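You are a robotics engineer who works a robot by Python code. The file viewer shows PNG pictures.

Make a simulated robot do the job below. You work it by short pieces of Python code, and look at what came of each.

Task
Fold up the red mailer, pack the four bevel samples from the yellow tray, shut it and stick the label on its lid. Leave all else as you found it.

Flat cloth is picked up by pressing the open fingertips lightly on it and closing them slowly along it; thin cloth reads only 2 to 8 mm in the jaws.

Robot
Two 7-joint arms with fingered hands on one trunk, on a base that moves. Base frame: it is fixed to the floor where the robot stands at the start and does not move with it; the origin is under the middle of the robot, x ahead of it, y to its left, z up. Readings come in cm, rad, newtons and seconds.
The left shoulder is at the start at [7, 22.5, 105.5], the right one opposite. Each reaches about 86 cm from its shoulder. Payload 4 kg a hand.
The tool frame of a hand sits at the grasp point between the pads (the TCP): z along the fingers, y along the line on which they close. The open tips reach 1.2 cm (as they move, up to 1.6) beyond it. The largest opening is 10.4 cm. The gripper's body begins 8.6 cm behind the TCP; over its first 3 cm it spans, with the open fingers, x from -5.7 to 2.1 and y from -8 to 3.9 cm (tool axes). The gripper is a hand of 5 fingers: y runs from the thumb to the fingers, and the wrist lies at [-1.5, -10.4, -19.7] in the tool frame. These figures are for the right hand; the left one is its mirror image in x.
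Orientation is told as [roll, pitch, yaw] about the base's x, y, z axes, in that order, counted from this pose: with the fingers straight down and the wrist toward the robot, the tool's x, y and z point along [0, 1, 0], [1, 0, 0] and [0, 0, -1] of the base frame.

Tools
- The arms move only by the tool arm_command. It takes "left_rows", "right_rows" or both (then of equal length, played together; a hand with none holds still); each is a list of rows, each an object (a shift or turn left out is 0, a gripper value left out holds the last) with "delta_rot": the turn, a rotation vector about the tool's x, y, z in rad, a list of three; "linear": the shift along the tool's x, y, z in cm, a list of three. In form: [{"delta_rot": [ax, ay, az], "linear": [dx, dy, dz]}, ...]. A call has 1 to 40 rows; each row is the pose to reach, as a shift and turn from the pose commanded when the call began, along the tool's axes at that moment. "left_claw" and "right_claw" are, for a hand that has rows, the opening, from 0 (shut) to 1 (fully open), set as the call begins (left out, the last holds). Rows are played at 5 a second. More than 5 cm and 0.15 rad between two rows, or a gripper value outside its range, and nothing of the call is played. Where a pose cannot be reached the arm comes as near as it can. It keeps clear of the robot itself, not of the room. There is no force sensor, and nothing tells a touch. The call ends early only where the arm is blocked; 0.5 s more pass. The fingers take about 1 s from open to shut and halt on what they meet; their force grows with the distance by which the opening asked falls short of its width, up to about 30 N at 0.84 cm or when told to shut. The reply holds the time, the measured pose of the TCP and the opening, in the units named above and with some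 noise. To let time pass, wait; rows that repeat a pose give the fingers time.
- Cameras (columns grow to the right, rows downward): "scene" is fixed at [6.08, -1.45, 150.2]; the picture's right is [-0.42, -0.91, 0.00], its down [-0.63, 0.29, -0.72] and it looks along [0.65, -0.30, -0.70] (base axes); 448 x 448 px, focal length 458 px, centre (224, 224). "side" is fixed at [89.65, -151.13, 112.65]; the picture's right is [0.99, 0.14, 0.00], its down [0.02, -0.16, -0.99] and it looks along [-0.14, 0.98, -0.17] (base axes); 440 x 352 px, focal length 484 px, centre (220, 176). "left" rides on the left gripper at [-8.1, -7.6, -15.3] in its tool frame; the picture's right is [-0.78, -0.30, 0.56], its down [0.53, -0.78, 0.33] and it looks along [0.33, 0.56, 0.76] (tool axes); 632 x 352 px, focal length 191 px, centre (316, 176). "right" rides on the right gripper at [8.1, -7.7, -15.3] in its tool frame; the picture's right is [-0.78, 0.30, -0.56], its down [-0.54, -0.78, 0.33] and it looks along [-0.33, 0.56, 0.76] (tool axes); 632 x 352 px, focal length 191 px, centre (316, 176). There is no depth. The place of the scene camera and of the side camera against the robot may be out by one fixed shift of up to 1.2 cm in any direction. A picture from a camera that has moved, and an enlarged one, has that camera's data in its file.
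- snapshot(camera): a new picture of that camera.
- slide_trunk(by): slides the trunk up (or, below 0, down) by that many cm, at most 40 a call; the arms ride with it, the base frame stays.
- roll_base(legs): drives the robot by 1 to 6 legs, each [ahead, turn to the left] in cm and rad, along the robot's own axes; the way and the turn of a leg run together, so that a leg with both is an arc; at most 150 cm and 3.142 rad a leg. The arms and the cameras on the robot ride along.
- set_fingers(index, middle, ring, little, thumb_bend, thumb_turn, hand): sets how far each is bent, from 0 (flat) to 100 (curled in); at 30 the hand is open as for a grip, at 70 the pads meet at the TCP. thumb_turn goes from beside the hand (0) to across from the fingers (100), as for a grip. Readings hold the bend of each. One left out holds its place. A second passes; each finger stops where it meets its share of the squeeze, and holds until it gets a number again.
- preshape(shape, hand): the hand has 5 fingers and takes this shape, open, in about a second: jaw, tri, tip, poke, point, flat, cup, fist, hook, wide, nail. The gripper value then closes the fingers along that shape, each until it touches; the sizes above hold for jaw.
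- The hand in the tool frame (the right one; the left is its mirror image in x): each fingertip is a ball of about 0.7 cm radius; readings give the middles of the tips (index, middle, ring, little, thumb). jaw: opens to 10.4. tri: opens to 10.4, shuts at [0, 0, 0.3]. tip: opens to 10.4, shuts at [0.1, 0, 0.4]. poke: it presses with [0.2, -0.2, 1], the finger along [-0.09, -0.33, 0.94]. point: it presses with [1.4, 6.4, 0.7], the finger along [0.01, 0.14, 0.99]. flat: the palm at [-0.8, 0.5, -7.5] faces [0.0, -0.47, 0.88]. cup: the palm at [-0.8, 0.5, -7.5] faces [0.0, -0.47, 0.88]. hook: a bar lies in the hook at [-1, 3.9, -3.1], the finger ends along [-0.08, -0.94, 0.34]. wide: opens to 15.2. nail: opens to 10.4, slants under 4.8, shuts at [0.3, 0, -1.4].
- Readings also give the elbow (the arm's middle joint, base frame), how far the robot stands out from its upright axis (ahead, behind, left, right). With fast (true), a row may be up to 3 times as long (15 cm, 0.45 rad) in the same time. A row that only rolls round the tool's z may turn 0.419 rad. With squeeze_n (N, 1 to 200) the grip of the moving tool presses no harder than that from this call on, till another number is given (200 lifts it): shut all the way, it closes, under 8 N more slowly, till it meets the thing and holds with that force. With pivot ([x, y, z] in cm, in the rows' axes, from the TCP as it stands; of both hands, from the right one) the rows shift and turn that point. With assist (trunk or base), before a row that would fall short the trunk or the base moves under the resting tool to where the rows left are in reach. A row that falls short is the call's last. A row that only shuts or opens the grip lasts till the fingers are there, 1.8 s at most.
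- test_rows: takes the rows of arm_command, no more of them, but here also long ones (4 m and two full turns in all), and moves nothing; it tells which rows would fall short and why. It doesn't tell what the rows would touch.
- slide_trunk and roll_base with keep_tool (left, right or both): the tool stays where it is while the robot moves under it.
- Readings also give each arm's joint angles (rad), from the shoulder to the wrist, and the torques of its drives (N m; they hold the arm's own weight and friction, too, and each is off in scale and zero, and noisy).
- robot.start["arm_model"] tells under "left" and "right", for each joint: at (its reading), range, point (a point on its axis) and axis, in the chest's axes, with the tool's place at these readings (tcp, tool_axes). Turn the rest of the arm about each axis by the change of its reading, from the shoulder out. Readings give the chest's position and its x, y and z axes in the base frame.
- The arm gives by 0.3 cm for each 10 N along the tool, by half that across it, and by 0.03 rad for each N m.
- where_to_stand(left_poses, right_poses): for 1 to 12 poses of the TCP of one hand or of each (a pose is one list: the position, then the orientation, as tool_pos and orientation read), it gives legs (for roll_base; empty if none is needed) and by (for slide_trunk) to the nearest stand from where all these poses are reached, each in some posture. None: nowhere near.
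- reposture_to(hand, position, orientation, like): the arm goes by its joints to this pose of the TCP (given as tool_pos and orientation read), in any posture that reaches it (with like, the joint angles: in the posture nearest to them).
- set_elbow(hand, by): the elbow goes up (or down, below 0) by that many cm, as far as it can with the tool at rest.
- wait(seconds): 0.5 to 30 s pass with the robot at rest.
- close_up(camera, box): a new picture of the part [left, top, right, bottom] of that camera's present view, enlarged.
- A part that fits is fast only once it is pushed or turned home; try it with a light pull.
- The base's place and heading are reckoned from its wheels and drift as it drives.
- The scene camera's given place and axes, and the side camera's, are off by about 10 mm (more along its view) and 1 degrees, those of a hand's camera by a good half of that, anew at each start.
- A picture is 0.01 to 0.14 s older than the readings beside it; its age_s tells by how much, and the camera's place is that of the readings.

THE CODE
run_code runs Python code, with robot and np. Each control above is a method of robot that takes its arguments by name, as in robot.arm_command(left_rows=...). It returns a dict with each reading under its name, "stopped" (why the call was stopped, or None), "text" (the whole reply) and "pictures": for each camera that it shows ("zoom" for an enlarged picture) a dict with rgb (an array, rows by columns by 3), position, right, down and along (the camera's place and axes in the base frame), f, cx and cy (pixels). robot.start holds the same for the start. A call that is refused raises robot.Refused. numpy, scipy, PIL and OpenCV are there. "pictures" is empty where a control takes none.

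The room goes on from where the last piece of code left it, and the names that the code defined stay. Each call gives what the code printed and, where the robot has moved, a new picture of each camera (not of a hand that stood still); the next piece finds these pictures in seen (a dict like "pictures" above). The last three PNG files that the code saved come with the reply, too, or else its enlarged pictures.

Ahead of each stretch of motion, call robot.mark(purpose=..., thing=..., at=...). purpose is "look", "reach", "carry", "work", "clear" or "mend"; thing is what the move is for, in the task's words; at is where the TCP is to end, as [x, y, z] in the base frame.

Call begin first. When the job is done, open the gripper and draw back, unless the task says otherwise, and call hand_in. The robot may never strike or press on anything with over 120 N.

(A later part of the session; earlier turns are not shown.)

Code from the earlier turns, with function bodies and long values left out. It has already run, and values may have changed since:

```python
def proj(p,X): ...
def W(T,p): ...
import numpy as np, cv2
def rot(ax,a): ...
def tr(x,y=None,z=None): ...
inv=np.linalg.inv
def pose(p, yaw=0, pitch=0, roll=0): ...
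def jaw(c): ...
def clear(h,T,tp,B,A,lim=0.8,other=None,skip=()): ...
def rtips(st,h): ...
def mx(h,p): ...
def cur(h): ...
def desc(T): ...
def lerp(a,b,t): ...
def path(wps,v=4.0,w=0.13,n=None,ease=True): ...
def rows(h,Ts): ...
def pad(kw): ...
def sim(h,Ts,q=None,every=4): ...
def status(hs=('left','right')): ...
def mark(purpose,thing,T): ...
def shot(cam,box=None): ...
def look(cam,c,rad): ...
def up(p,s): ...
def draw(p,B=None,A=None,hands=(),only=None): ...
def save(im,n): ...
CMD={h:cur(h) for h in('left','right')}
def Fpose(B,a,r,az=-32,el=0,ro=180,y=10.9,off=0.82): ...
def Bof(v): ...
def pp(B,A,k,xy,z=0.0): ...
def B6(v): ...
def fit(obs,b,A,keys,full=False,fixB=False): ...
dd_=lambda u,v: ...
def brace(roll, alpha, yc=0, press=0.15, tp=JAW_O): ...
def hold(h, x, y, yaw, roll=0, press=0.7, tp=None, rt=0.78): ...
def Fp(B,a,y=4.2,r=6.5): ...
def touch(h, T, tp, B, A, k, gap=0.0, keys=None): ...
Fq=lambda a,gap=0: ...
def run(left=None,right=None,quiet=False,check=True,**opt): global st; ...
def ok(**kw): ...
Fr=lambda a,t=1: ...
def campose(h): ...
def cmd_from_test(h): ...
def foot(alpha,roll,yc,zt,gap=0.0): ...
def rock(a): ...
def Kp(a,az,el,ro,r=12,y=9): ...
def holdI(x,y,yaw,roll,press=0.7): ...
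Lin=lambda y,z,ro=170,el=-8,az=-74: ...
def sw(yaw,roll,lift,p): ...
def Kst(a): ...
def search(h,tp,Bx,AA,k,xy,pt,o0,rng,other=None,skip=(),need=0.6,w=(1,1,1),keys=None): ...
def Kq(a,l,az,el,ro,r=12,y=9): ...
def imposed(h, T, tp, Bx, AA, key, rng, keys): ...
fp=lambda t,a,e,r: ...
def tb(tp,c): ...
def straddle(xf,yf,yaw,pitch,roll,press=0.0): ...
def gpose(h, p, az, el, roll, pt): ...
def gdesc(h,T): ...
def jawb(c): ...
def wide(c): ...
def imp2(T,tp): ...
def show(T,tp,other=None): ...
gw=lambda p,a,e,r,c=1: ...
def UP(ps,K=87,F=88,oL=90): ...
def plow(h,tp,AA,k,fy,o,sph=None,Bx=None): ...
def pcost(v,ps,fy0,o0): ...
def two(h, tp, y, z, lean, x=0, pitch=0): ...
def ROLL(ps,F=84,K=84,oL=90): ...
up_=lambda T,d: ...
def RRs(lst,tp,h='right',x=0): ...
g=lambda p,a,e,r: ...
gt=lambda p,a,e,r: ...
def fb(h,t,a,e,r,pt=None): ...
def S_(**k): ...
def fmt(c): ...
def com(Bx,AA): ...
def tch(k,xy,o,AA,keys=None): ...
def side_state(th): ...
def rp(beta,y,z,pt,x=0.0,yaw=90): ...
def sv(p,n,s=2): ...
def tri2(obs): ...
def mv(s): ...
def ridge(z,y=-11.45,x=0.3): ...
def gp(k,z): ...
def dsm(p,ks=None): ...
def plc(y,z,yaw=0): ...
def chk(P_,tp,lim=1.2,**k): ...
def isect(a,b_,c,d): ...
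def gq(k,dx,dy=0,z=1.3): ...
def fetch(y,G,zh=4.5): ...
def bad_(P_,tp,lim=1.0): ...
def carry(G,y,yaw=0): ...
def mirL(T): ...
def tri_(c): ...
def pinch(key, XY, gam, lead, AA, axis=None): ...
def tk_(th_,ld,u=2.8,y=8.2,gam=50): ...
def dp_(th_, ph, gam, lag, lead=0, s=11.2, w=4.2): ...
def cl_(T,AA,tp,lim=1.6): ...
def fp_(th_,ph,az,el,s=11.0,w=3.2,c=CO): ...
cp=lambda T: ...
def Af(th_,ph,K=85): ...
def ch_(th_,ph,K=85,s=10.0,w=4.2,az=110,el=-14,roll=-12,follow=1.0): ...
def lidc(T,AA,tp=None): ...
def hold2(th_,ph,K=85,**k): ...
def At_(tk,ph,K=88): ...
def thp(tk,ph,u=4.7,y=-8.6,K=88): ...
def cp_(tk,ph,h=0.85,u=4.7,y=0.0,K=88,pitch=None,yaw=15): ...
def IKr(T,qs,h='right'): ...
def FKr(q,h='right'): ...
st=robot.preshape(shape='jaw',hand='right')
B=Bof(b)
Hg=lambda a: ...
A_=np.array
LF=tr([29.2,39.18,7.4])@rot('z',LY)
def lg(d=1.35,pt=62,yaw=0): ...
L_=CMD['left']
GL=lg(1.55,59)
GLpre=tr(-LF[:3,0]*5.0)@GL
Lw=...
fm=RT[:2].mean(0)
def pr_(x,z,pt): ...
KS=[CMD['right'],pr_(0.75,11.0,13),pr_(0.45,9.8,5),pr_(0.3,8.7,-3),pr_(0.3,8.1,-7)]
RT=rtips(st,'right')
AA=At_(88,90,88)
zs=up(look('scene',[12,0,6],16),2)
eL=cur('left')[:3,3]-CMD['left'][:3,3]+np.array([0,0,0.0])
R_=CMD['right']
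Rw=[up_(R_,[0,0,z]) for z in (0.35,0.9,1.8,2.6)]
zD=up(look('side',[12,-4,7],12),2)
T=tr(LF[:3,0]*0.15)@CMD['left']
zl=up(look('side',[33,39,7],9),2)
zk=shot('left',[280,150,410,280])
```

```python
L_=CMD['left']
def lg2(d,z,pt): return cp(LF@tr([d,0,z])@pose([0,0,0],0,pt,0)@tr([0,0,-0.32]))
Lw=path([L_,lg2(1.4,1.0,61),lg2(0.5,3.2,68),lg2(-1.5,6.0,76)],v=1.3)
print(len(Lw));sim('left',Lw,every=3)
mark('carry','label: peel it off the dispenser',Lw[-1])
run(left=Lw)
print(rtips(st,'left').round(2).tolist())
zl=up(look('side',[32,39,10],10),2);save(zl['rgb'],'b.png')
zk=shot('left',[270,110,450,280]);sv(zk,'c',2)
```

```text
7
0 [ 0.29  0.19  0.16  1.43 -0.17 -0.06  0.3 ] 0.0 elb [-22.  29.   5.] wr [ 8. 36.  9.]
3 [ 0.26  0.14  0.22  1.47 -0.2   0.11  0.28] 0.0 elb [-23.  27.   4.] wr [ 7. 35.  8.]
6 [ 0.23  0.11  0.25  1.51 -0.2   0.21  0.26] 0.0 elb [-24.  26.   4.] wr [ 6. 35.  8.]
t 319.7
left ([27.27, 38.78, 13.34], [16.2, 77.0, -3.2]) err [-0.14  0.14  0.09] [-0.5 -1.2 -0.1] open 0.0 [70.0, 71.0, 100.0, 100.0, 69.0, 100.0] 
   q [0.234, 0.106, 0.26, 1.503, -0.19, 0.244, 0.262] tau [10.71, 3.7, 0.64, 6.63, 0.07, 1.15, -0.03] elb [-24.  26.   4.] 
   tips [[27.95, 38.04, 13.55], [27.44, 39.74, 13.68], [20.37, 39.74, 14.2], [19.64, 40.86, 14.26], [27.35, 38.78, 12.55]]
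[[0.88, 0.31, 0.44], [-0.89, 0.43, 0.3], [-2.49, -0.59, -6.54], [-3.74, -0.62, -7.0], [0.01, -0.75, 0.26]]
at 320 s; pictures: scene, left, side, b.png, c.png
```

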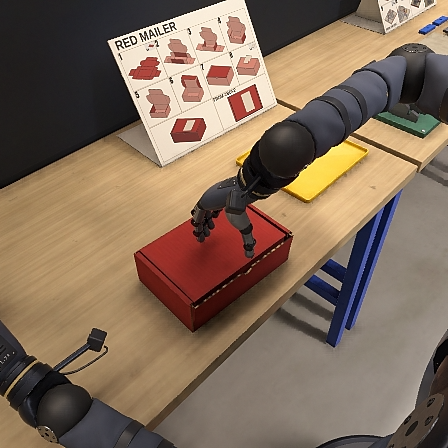

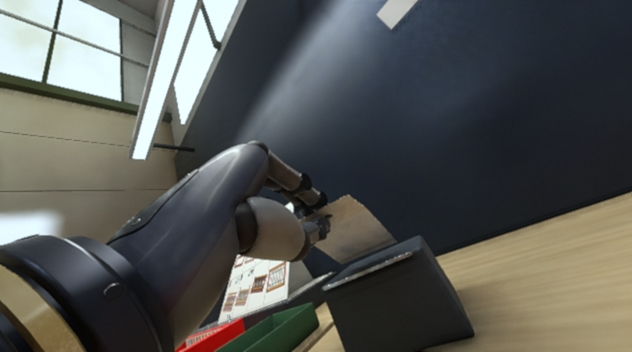

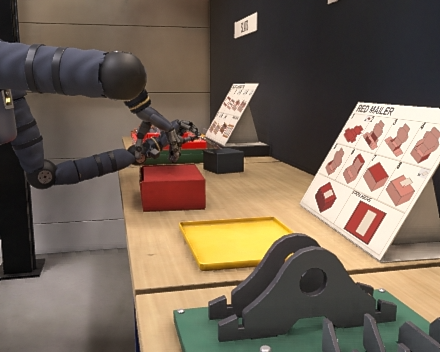

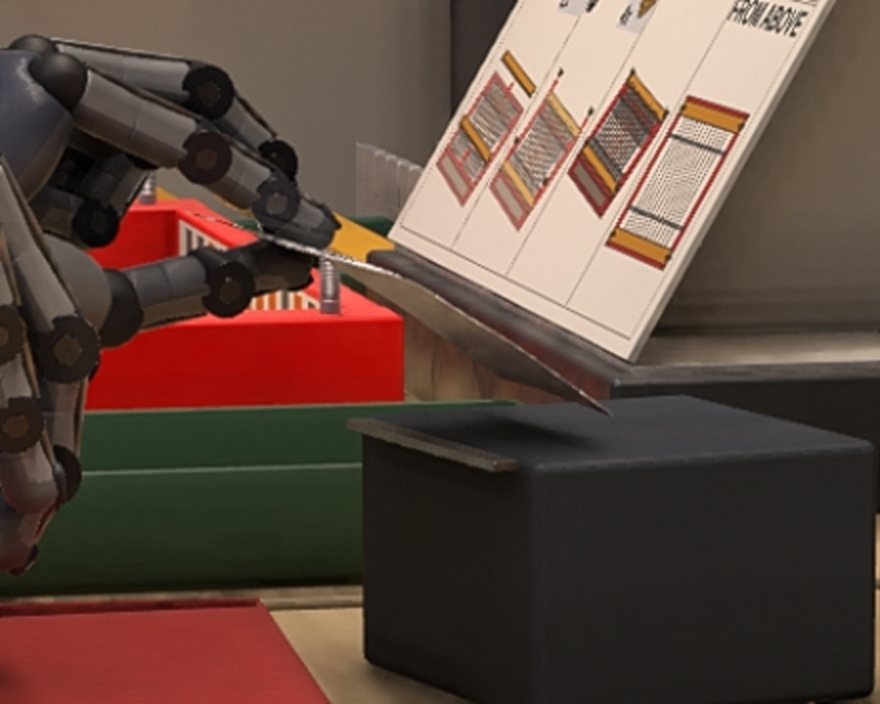

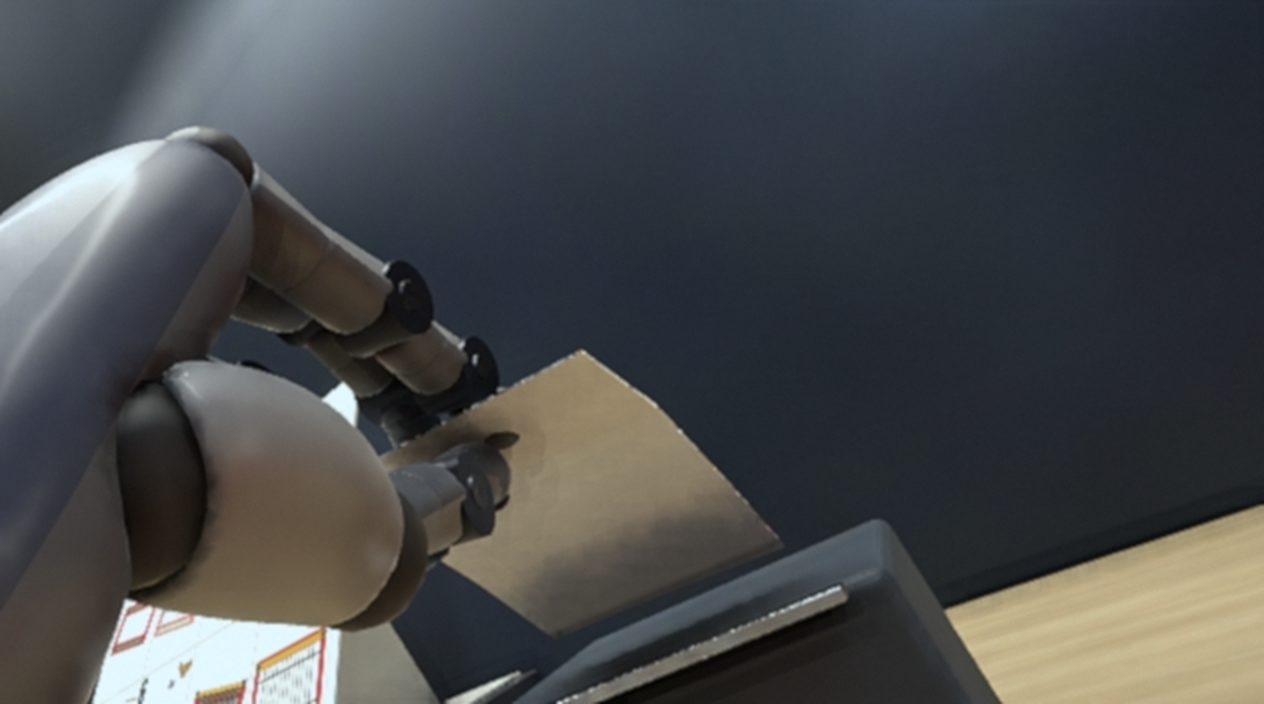

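```python
X,r=tri2([(zk,A_([781,545])/2),(zl,A_([612,414]))]);Tl=cur('left');print('farR',X.round(2),r,W(inv(Tl),X).round(2));fR=X
def atd(p,uv,X0,dist,near=True):
    d=p['along']+p['right']*(uv[0]-p['cx'])/p['f']+p['down']*(uv[1]-p['cy'])/p['f'];d/=np.linalg.norm(d);o=p['position']-X0
    bq=d@o;c=o@o-dist**2;s=np.sqrt(max(bq*bq-c,0));return [p['position']+d*(-bq+k*s) for k in(-1,1)]
for X in atd(zk,A_([556,636])/2,fR,7.65):print('farL',X.round(2),proj(zl,X).round(),W(inv(Tl),X).round(2))
for X in atd(zk,A_([581,350])/2,fR,11.3):print('frontR',X.round(2),proj(zl,X).round(),W(inv(Tl),X).round(2))
pR=shot('right');print(proj(pR,fR));pS=shot('scene');print(proj(pS,fR))
```

```text
farR [36.51 36.8   8.39] [[0.01, 0.01], [-0.0, -0.01]] [-3.96 -2.94  9.46]
farL [29.59 39.99  8.99] [350. 385.] [ 0.71 -3.66  3.44]
farL [35.22 44.34  8.62] [509. 374.] [ 3.67 -2.53  9.82]
frontR [26.78 34.42 13.62] [288. 245.] [-4.14 -0.1  -1.48]
frontR [41.11 41.86 17.39] [726.  79.] [-0.18  7.13 12.91]
[226.92530736 -77.60341367]
[-48.36497063 290.57608541]
at 320 s; pictures: none, as the robot has not moved
```

```python
FE=np.array([-0.15,-2.75,9.64]);fdir=np.array([7.63,0.41,0.36])
def lp_(xf,zf,pt,yf=-2.0):
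    T=pose([0,0,0],0,pt,0);v=T[:3,:3]@fdir
    T=rot('z',90-np.degrees(np.arctan2(v[1],v[0])))@T;v=T[:3,:3]@fdir;T=rot('x',-np.degrees(np.arctan2(v[2],v[1])))@T
    return B@tr(np.array([xf,yf,zf])-T[:3,:3]@FE)@T
eL=cur('left')[:3,3]-CMD['left'][:3,3];EL_=cur('left')@inv(CMD['left']);dR_=EL_[:3,:3]
def cq(T): U=T.copy();U[:3,:3]=dR_.T@T[:3,:3];U[:3,3]=T[:3,3]-eL;return U
LA_=lp_(5.77,9.3,72);print(desc(LA_))
L_=CMD['left']
Lw=path([L_,tr([-3.5,-3,1.6])@L_,tr([-3,0,1.5])@lerp(L_,cq(LA_),0.5),tr([0,3,0.5])@cq(LA_),cq(LA_)])
print(len(Lw));sim('left',Lw,every=3)
CP=0.25;TP=jaw(CP);m3=TP[:3].mean(0)
def pz_(x,y,z,yaw=45,pt=-12):
    T=pose([0,0,0],0,pt,0);v=W(T,TP[:3]);T=rot('x',-np.degrees(np.arctan2(v[0,2]-v[2,2],v[0,1]-v[2,1]))*0.8)@T;T=rot('z',yaw)@T
    return B@tr(np.array([x,y,z])-T[:3,:3]@m3)@T
print(W(inv(B)@pz_(3.6,-2,8.5),TP).round(2).tolist())
Rh=pz_(5.5,-7.5,14.5)
R_=CMD['right'];Rw=path([R_,up_(lerp(R_,Rh,0.4),[0,0,1.0]),Rh]);sim('right',Rw+[pz_(3.6,-2,8.5)],every=2)
Ac_=At_(88,90,88);kw=pad({'left':Lw,'right':Rw})
for Tl,Tr in zip(kw['left'],kw['right']):print(desc(Tl)[0],W(Tl,FE).round(1),fmt(clear('right',Tr,TP,B,Ac_,3,other=('left',Tl,tri_(0)))),fmt(clear('left',Tl,tri_(0),B,Ac_,2)))
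print(robot.test_rows(left_rows=rows('left',kw['left']),right_rows=rows('right',kw['right']))['text'].split('\n')[0])
```

```text
([10.17, -2.38, 14.9], [5.7, 71.8, -6.7])
13
0 [ 0.19  0.09  0.25  1.6  -0.2   0.17  0.25] 0.0 elb [-25.  26.   3.] wr [ 5. 34.  9.]
3 [-0.01 -0.08  0.16  1.92 -0.26  0.07  0.18] 0.0 elb [-31.  20.   2.] wr [-2. 26. 10.]
6 [-0.18 -0.25 -0.04  2.07 -0.35  0.04  0.09] 0.0 elb [-36.  14.   4.] wr [-6. 17. 11.]
9 [-0.36 -0.4  -0.27  2.1  -0.43  0.09 -0.03] 0.44 elb [-41.   9.   6.] wr [-11.   8.  12.]
10 [-0.41 -0.4  -0.35  2.07 -0.35  0.13 -0.2 ] 2.16 elb [-43.   8.   7.] wr [-12.   5.  11.]
11 [-0.42 -0.4  -0.41  2.   -0.13  0.18 -0.48] 3.53 elb [-43.   8.   7.] wr [-13.   3.  10.]
12 [-0.41 -0.4  -0.46  1.95  0.13  0.22 -0.76] 3.4 elb [-43.   8.   7.] wr [-13.   1.   9.]
[[2.37, -0.85, 8.53], [3.57, -2.05, 8.37], [4.86, -3.09, 8.6], [6.25, -3.97, 9.8], [0.03, -4.15, 9.43]]
0 [ 1.49  0.45 -1.55  1.95  1.01 -1.41  1.32] 0.0 elb [ -1. -35.  33.] wr [ 2. -4. 33.]
2 [ 1.52  0.58 -1.5   1.87  1.2  -1.28  0.92] 0.0 elb [ -3. -39.  34.] wr [ 7. -9. 35.]
4 [ 1.52  0.65 -1.47  1.73  1.41 -1.22  0.48] 0.0 elb [ -4. -41.  34.] wr [ 12. -14.  36.]
6 [ 1.43  0.54 -1.53  1.68  1.32 -1.13  0.5 ] 0.0 elb [ -2. -37.  31.] wr [ 12. -10.  31.]
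[25.95, 37.57, 14.01] [34.4 39.4  9. ] {} {}
[23.67, 35.33, 14.88] [32.2 37.2  9.9] {} {}
[21.57, 32.03, 15.15] [30.1 33.8 10.1] {} {}
[19.86, 28.5, 15.33] [28.3 30.  10.2] {} {}
[18.38, 24.87, 15.45] [26.8 26.1 10.2] {} {}
[17.01, 21.19, 15.51] [25.5 22.1 10.2] {} {}
[15.65, 17.51, 15.53] [24.1 18.2 10.1] {} {}
[14.15, 13.88, 15.52] [22.5 14.3 10. ] {} {}
[12.63, 10.26, 15.5] [20.9 10.4  9.9] {} {}
[11.31, 6.56, 15.45] [19.6  6.4  9.7] {} {}
[10.46, 2.73, 15.37] [18.7  2.4  9.6] {} {}
[10.31, -0.6, 15.2] [18.5 -1.   9.4] {} {}
[10.31, -2.52, 14.81] [18.5 -2.9  9. ] {} {}
every row is in reach
at 320 s; pictures: scene, side
```

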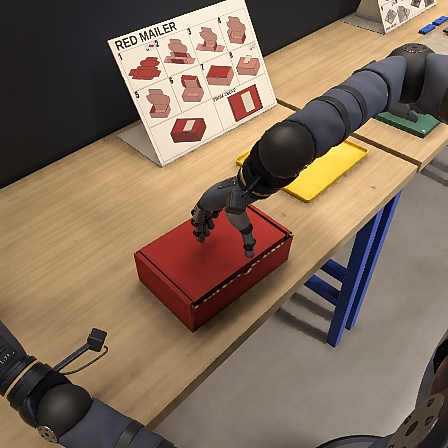

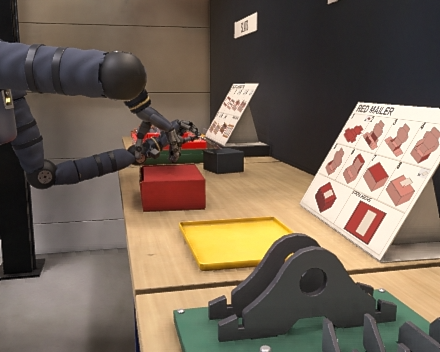

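```python
status()
import inspect
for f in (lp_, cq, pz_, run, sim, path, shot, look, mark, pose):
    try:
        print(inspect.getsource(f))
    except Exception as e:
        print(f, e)
p=shot('side',None) if False else None
```

```text
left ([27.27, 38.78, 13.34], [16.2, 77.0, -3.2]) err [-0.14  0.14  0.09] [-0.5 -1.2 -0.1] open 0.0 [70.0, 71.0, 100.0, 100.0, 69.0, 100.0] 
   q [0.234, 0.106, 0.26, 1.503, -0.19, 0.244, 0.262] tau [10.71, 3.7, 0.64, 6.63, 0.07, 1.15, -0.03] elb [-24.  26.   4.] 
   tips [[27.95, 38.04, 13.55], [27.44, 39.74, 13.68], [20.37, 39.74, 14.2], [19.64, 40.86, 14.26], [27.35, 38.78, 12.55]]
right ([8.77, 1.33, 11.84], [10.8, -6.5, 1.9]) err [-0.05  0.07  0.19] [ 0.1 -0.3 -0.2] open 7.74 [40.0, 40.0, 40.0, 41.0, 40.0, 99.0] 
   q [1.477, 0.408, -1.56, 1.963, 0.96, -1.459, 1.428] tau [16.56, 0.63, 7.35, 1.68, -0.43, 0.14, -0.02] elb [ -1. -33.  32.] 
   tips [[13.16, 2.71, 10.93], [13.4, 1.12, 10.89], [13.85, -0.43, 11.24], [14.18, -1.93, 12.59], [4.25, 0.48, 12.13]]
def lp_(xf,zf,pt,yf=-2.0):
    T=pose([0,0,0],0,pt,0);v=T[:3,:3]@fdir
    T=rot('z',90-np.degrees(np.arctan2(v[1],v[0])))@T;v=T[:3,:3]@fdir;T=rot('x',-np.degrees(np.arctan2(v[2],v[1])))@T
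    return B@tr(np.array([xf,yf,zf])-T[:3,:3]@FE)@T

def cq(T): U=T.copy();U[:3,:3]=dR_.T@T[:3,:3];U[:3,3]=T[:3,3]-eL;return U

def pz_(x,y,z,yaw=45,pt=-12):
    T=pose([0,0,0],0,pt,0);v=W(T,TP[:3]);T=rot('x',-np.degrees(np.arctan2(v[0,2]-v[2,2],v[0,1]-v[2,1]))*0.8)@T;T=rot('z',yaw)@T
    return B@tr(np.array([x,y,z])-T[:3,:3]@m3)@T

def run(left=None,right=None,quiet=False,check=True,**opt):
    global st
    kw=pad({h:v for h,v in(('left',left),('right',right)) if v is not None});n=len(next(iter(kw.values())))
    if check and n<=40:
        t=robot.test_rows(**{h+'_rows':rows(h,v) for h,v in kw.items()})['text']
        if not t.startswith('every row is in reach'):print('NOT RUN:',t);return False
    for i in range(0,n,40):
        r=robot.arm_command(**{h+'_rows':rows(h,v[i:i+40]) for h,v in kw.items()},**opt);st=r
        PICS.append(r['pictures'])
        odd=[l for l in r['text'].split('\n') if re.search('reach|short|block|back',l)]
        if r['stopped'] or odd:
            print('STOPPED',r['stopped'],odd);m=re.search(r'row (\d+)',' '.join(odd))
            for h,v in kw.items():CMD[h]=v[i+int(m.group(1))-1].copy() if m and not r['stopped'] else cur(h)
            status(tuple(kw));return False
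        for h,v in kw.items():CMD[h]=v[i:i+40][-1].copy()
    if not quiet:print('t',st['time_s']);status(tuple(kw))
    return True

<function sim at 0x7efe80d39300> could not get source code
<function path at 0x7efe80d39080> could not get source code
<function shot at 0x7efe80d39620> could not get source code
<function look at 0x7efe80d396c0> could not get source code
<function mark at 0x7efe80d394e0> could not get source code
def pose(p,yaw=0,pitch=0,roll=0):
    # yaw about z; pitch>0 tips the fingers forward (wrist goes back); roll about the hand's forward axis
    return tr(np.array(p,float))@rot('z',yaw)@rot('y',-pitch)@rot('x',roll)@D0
at 320 s; pictures: none, as the robot has not moved
```

```python
p1=robot.snapshot(camera='scene')['pictures']['scene'];p2=robot.snapshot(camera='side')['pictures']['side']
from PIL import Image
Image.fromarray(p1['rgb']).resize((896,896),Image.LANCZOS).save('a.png')
Image.fromarray(p2['rgb']).resize((1100,880),Image.LANCZOS).save('b.png')
for T in Lw: print(desc(T))
print(len(Rw), desc(Rw[-1]))
print(sim('left',Lw,every=1))
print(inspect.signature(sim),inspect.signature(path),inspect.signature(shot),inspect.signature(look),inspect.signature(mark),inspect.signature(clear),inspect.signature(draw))
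print(robot.start['arm_model']['left'])
```

```text
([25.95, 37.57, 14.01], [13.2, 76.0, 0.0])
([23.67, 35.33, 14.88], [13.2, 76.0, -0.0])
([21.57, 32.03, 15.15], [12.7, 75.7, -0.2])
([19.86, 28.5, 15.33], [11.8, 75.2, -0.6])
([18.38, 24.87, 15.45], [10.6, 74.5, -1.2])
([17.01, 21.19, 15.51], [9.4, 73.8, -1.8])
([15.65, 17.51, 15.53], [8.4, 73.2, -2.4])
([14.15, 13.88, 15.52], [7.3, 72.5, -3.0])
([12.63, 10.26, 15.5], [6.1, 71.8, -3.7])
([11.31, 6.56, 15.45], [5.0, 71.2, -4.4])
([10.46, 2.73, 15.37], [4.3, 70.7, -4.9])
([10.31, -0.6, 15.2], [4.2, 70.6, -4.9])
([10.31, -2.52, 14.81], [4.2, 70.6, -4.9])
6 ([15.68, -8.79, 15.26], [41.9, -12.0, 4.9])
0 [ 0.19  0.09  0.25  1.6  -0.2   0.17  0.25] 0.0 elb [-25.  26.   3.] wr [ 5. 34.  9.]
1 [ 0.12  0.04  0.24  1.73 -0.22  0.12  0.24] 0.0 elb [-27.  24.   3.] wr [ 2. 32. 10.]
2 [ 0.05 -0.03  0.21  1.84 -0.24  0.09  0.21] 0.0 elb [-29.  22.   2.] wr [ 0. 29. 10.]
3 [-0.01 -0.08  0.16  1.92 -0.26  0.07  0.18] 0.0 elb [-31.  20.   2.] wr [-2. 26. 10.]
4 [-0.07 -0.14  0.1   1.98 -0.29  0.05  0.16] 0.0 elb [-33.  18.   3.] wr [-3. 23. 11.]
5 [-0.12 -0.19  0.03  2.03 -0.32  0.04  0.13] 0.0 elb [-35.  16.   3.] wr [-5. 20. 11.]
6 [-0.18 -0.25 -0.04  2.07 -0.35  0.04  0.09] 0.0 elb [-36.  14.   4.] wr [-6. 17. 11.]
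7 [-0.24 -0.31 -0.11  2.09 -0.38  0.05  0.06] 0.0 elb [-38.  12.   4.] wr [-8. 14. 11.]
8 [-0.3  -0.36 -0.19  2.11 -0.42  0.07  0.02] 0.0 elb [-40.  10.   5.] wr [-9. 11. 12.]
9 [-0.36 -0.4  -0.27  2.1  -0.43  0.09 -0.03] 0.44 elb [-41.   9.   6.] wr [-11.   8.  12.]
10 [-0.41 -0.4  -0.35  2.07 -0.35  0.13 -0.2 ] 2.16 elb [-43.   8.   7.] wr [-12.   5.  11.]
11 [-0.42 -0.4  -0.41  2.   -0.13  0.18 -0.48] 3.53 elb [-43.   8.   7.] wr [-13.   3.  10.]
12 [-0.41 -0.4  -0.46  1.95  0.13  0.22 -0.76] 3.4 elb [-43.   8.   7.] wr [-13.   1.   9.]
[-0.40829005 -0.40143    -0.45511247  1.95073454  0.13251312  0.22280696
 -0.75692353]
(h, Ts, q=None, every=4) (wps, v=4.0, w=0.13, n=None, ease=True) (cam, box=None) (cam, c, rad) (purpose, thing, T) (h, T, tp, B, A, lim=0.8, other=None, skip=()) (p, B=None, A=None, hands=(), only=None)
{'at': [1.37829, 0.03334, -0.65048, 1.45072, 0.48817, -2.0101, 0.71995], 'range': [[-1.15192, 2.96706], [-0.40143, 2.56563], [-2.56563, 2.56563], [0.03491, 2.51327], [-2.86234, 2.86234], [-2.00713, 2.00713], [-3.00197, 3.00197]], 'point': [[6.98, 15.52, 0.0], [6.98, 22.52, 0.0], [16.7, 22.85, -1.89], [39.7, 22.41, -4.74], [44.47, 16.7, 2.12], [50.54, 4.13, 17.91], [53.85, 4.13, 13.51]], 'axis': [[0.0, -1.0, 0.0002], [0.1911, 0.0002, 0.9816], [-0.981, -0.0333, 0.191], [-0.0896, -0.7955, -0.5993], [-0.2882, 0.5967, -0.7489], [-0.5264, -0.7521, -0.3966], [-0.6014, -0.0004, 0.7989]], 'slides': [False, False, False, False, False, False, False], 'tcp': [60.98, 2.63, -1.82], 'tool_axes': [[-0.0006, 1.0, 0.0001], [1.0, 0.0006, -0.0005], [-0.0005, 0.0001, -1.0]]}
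at 320 s; pictures: a.png, b.png
```

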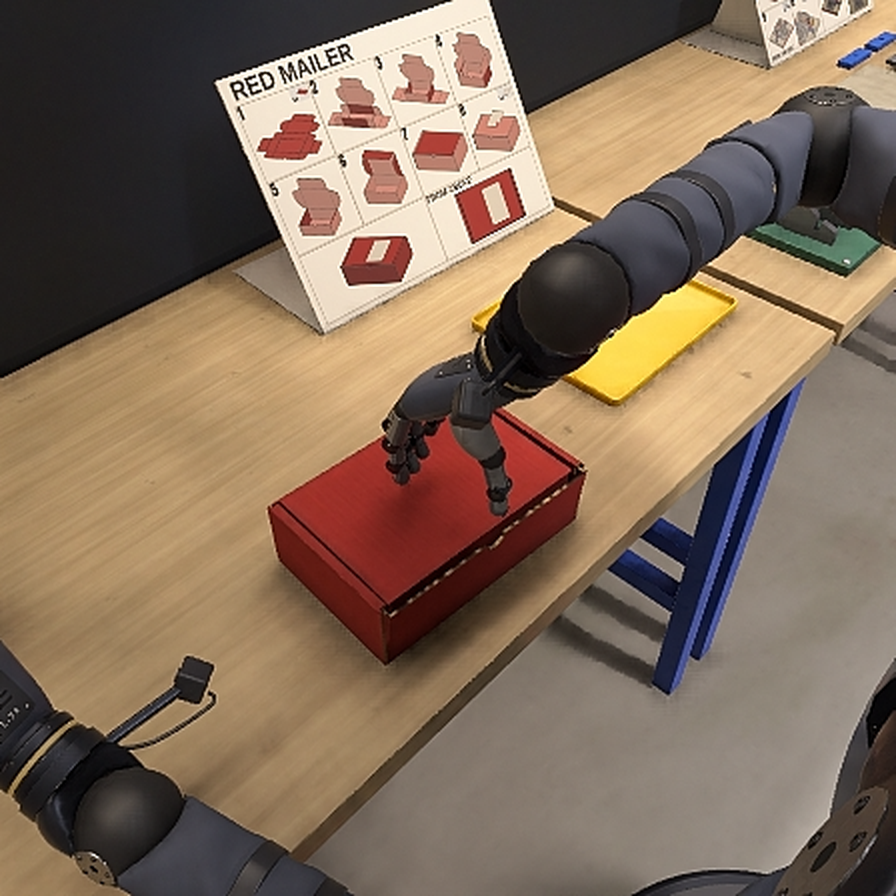

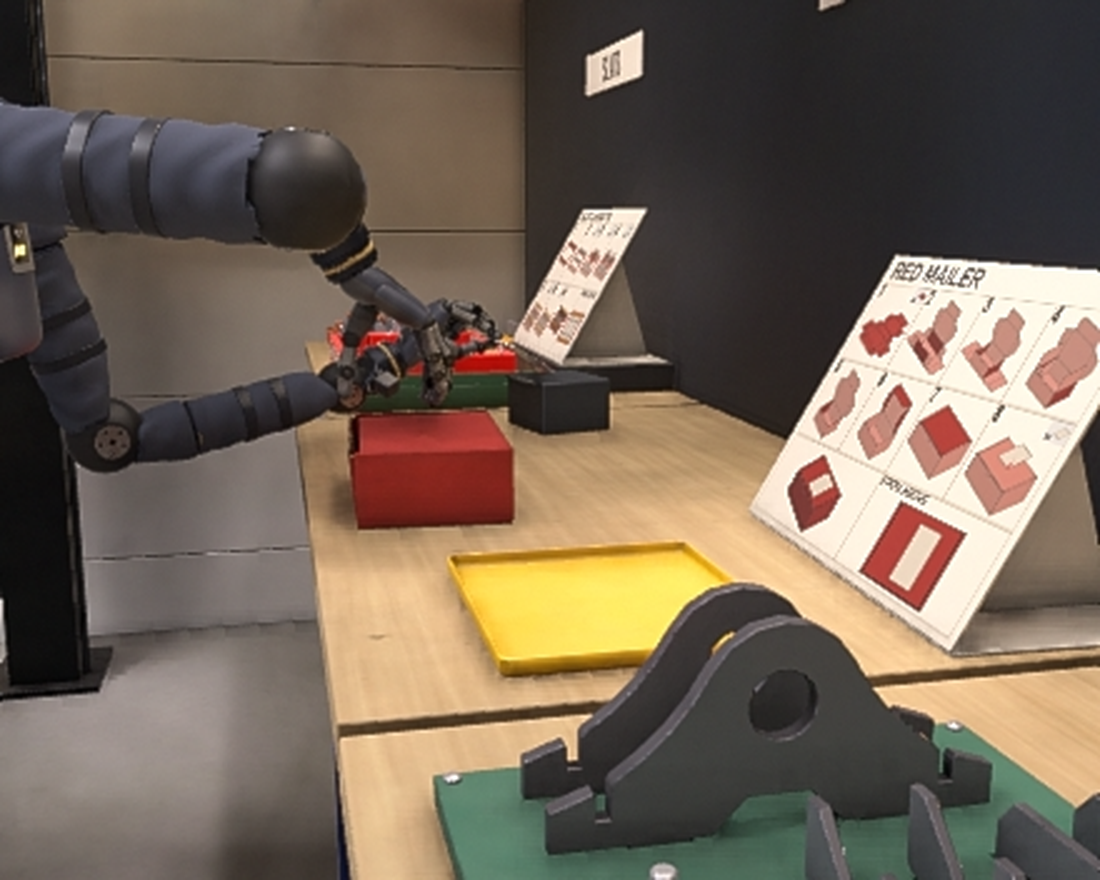

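```python
def lt_(x,z,pt,y=-2.0):
    T=lp_(5.77,9.3,pt,y);T=inv(B)@T;T[0,3]=x;T[2,3]=z;return B@T
LB_=lt_(-3.9,10.0,60);LC_=lt_(-11,12,60);LD_=up_(LC_,[-2,14,6])
full=Lw+path([Lw[-1],cq(LB_)])+path([cq(LB_),cq(LC_),cq(LD_)])
print(len(full));print(robot.test_rows(left_rows=rows('left',full))['text'])
for T in (LA_,LB_,LC_,LD_): print(desc(inv(B)@T), fmt(clear('left',T,tri_(0),B,Ac_,1.5,other=('right',Rh,TP))))
print(desc(inv(B)@Rh))
print(fdir,dR_,eL)
```

```text
23
left hand would fall short: row 21, 22, 23 (row 21: the arm would meet the robot's body; short by 1.7 cm and 0.0 rad; the last pose is in reach with the trunk moved by 5.0 cm; with assist the robot looks for a place from which the rows are in reach)
left fingertips at the last pose, as now bent (base frame): [[43.6, -17.0, 100.0], [42.9, -15.3, 100.1], [36.4, -16.1, 102.7], [35.5, -15.2, 102.8], [42.6, -16.4, 99.2]]
([-2.54, -2.16, 14.9], [9.9, 71.8, -6.7]) {}
([-3.9, -2.16, 10.0], [6.1, 59.9, -2.6]) {'F': ('thumb1', 0.9), 'lid': ('thumb1', 0.4), 'tuck': ('thumb1', 0.54)}
([-11.0, -2.16, 12.0], [6.1, 59.9, -2.6]) {}
([-13.0, 11.84, 18.0], [6.1, 59.9, -2.6]) {}
([3.41, -8.15, 15.26], [46.0, -12.0, 4.9])
[7.63 0.41 0.36] [[ 0.99979354  0.00207313 -0.02021314]
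 [-0.00191192  0.99996624  0.00799198]
 [ 0.02022902 -0.00795168  0.99976375]] [-0.13955192  0.13904693  0.08936417]
at 320 s; pictures: scene, side
```

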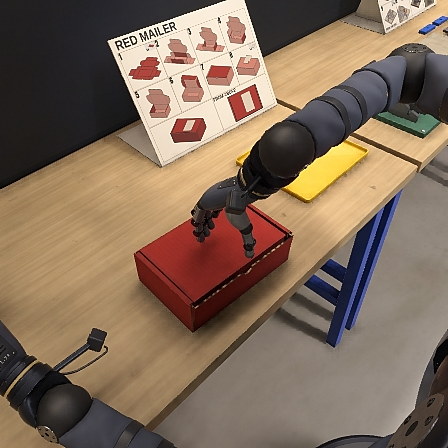

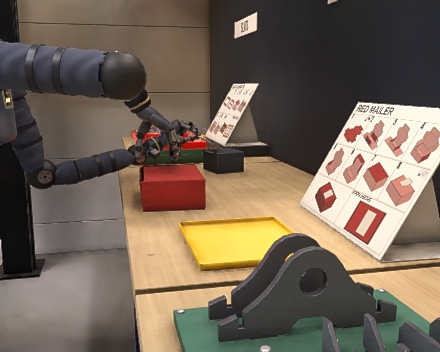

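```python
mark('carry','label',LA_)
ok=run(left=Lw,right=Rw,right_claw=CP)
a=look('scene',W(B,np.array([[0,-2,10.]]))[0],15);s_=look('side',W(B,np.array([[0,-2,10.]]))[0],14)
sv(a,'a',2);sv(s_,'b',2);sv(shot('left'),'c',2)
```

```text
t 325.1
left ([10.15, -2.37, 15.06], [6.0, 71.7, -6.8]) err [-0.16  0.15  0.24] [-0.5 -1.1  0. ] open 0.0 [70.0, 71.0, 100.0, 100.0, 69.0, 100.0] 
   q [0.199, 0.166, -1.068, 1.944, 1.632, 1.061, -1.717] tau [6.55, -3.31, 1.66, 6.26, -0.8, -0.22, 0.04] elb [-25.  26.   4.] 
   tips [[10.65, -3.25, 15.25], [10.57, -1.47, 15.34], [3.69, 0.32, 16.62], [3.22, 1.42, 16.55], [10.16, -2.41, 14.26]]
right ([15.68, -8.88, 15.32], [41.7, -11.6, 4.8]) err [-0.   -0.09  0.05] [ 0.2 -0.3 -0.2] open 2.7 [60.0, 60.0, 59.0, 60.0, 59.0, 100.0] 
   q [1.494, 0.661, -1.431, 1.688, 1.449, -1.225, 0.356] tau [17.17, 1.39, 7.93, 1.38, 0.15, 0.64, -0.06] elb [ -4. -41.  34.] 
   tips [[16.7, -7.11, 14.65], [17.74, -8.42, 14.42], [18.99, -9.66, 14.55], [20.32, -10.53, 15.68], [13.97, -10.3, 15.46]]
at 325 s; pictures: scene, right, left, side, a.png, b.png, c.png
```

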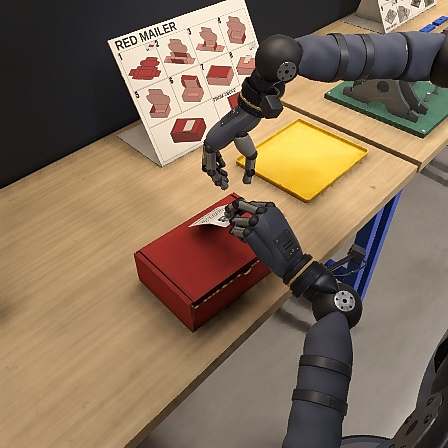

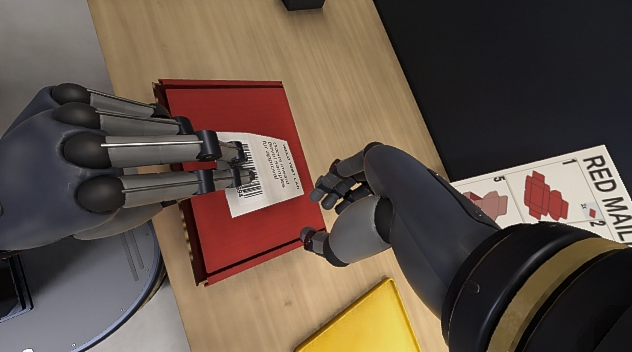

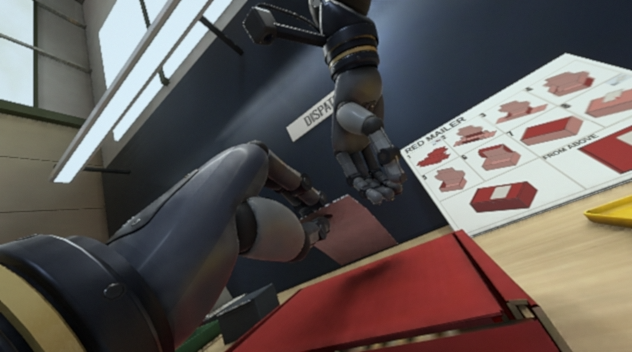

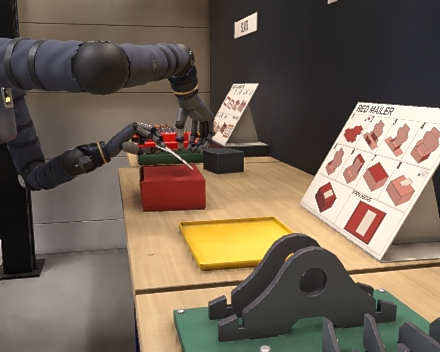

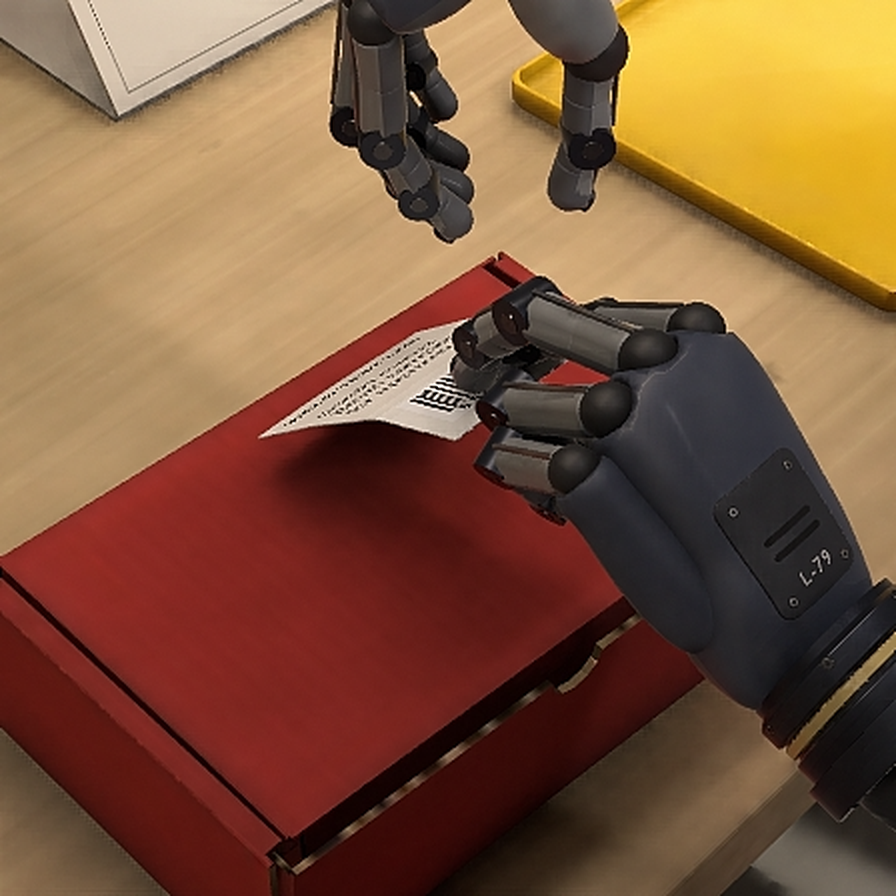

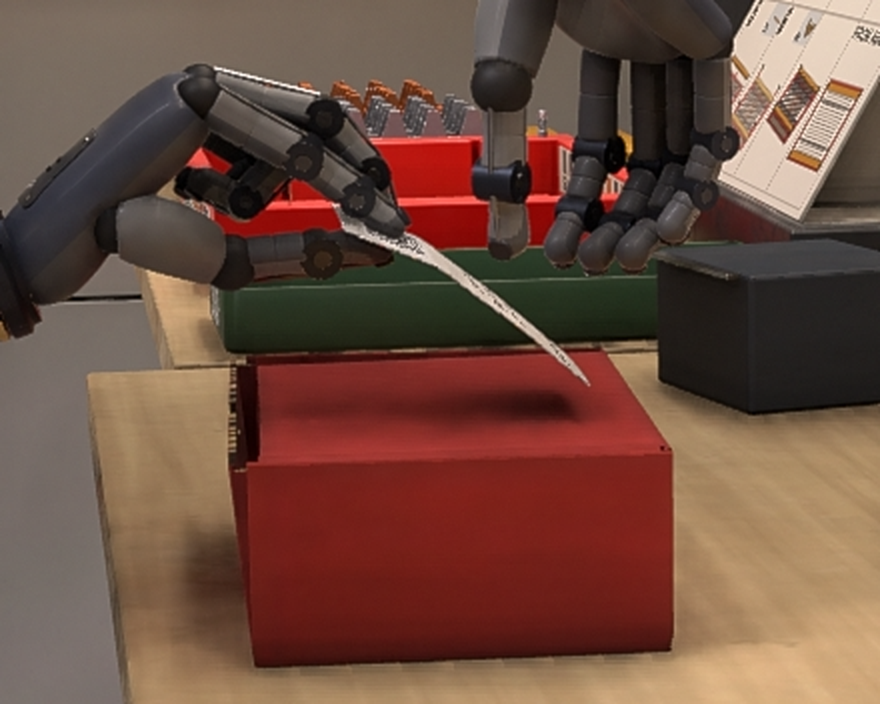

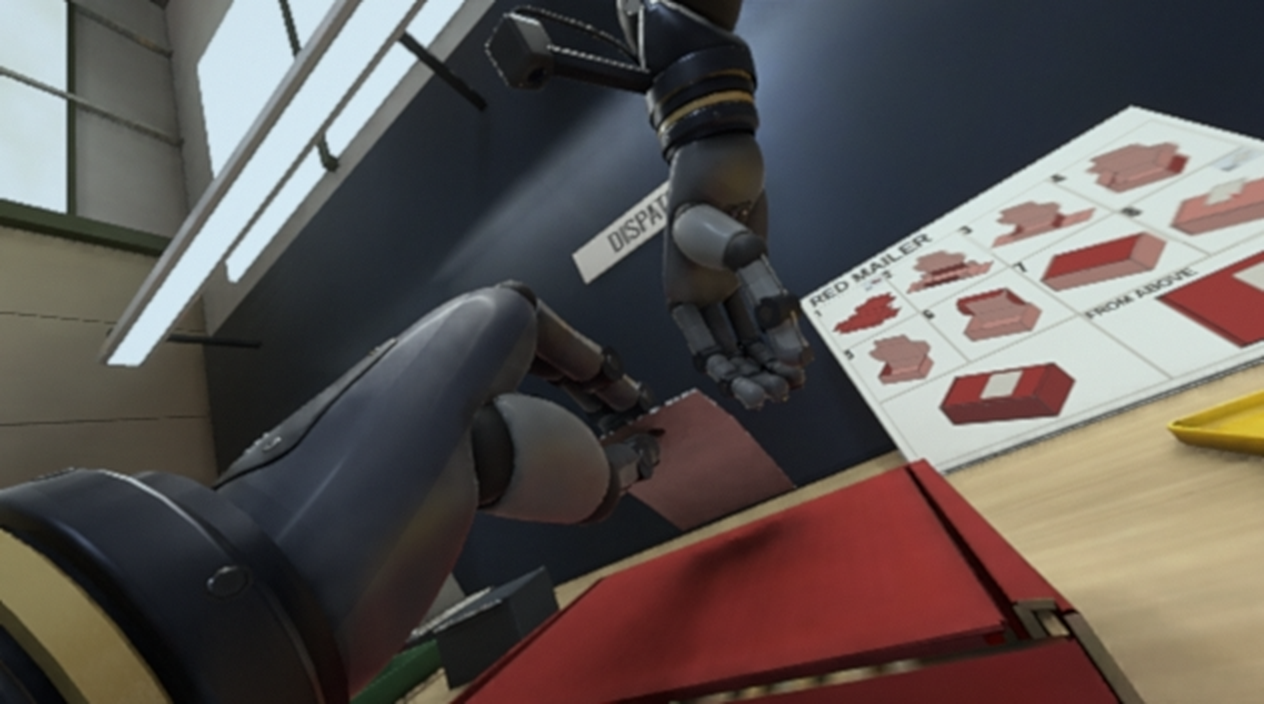

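```python
pr=shot('right',[140,60,350,300]);
print(pr['rgb'].shape,pr['f'],pr['cx'],pr['cy'])
tgt=np.array([[5.77,1.8,7.78],[5.77,-5.75,7.78],[-5.7,-5.75,7.78],[-5.7,1.8,7.78]])
import cv2
def over(p,pts,col=(0,255,0),img=None):
    im=np.ascontiguousarray(p['rgb'].copy() if img is None else img)
    uv=np.array(proj(p,W(B,pts)))
    cv2.polylines(im,[np.round(uv[:,:2]*16).astype(np.int32)],True,col,1,cv2.LINE_AA,4);return im
P=up(pr,3);im=draw(P,B,Ac_,only=['lid']);im=over(P,tgt,img=np.array(im));save(im,'a.png')
P2=up(a,2);im=draw(P2,B,Ac_,only=['lid']);im=over(P2,tgt,img=np.array(im));save(im,'b.png')
P3=up(s_,2);im=draw(P3,B,Ac_,only=['lid']);im=over(P3,tgt,img=np.array(im));save(im,'c.png')
print(P['rgb'].shape)
```

```text
(352, 632, 3) 280.5 420.1 170.1
(1056, 1896, 3)
at 325 s; pictures: a.png, b.png, c.png
```

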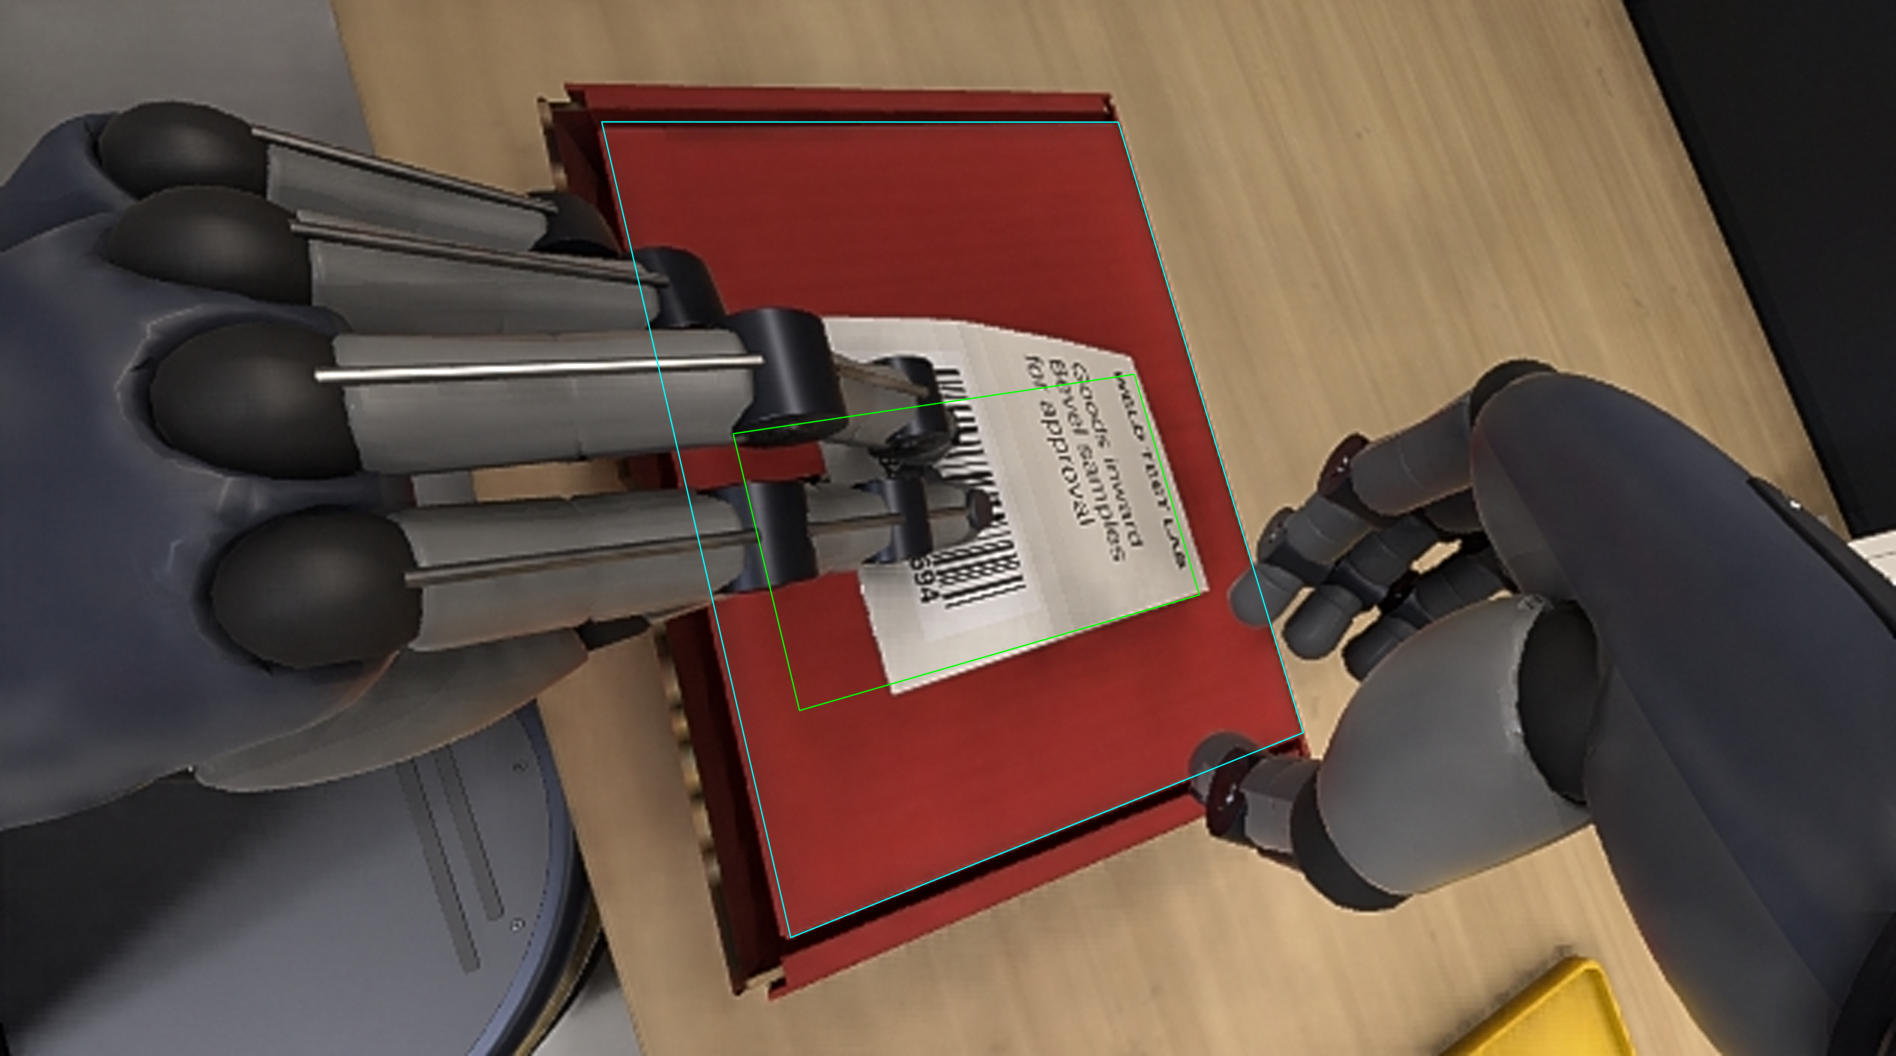

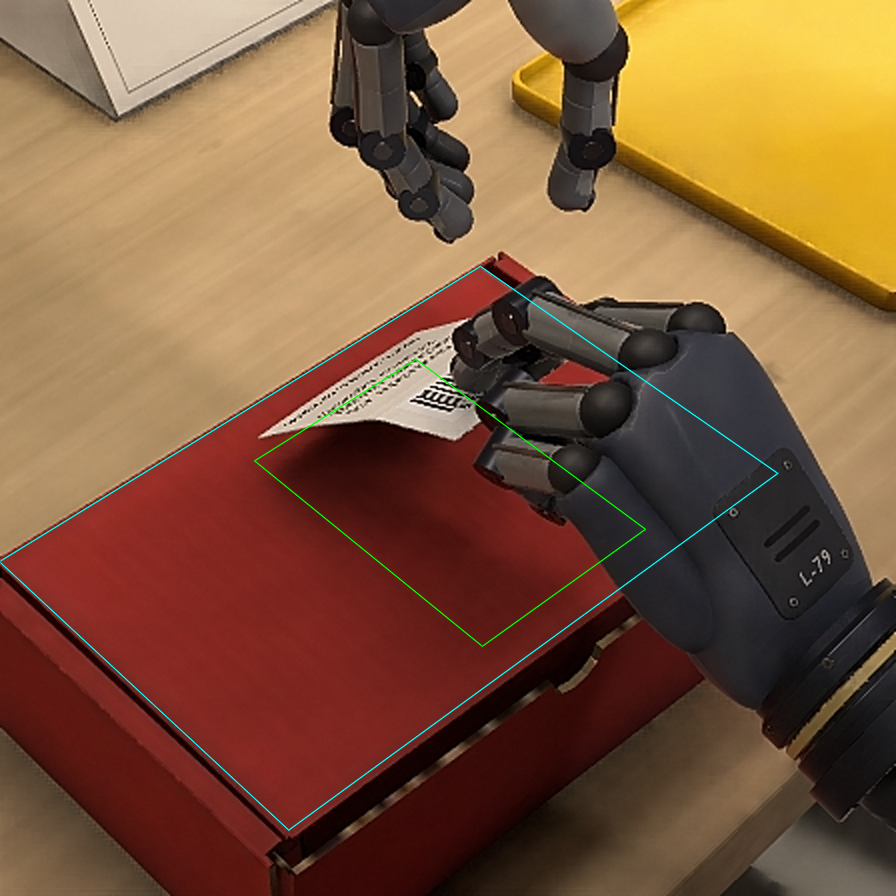

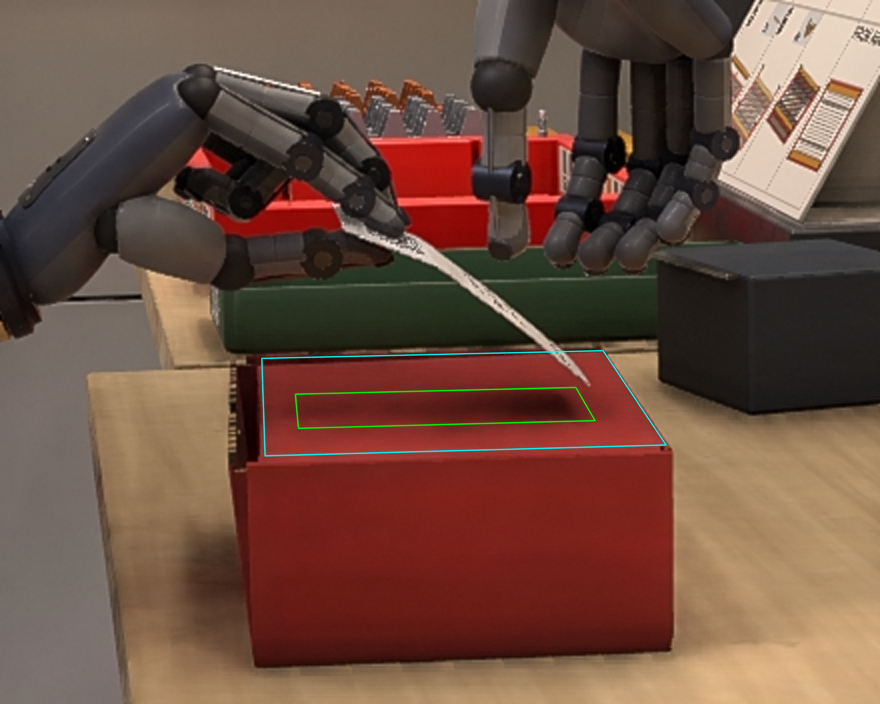

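```python
def tb(obs):
    r=tri2(obs);x=r[0] if isinstance(r,tuple) else r
    return W(inv(B),np.array([x]))[0].round(2),r
FL=tb([(P,(1132,358)),(P2,(258,437))]);FR=tb([(P,(1208,589)),(P3,(590,386))]);NR=tb([(P,(892,694)),(P3,(344,231))])
print(FL,FR,NR,sep='\n')
Tl=cur('left');print('TCP box',desc(inv(B)@Tl))
print('FE pred',W(inv(B)@Tl,np.array([FE])))
print('tips',W(inv(B)@Tl,rtips(st,'left')).round(2))
print(np.linalg.norm(FL[0]-FR[0]),np.linalg.norm(NR[0]-FR[0]))
```

```text
(array([5.31, 1.85, 9.25]), (array([18.29165003,  1.04434464,  9.24689702]), [[0.03, -0.03], [0.04, 0.02]]))
(array([ 5.59, -5.72,  9.12]), (array([18.01964737, -6.51632101,  9.12147157]), [[0.02, -0.0], [-0.02, 0.01]]))
(array([-3.79, -6.2 , 15.43]), (array([ 8.63324307, -6.32357387, 15.42989833]), [[-0.0, 0.0], [0.0, 0.0]]))
TCP box ([-2.57, -2.15, 15.06], [10.1, 71.7, -6.8])
FE pred [[ 5.73717424 -1.97488972  9.44169518]]
tips [[-2.11 -1.23 15.18]
 [-2.09 -3.   15.4 ]
 [-8.87 -5.07 16.82]
 [-9.28 -6.19 16.83]
 [-2.55 -2.17 14.26]]
7.576291969030761 11.315074016549781
at 325 s; pictures: none, as the robot has not moved
```

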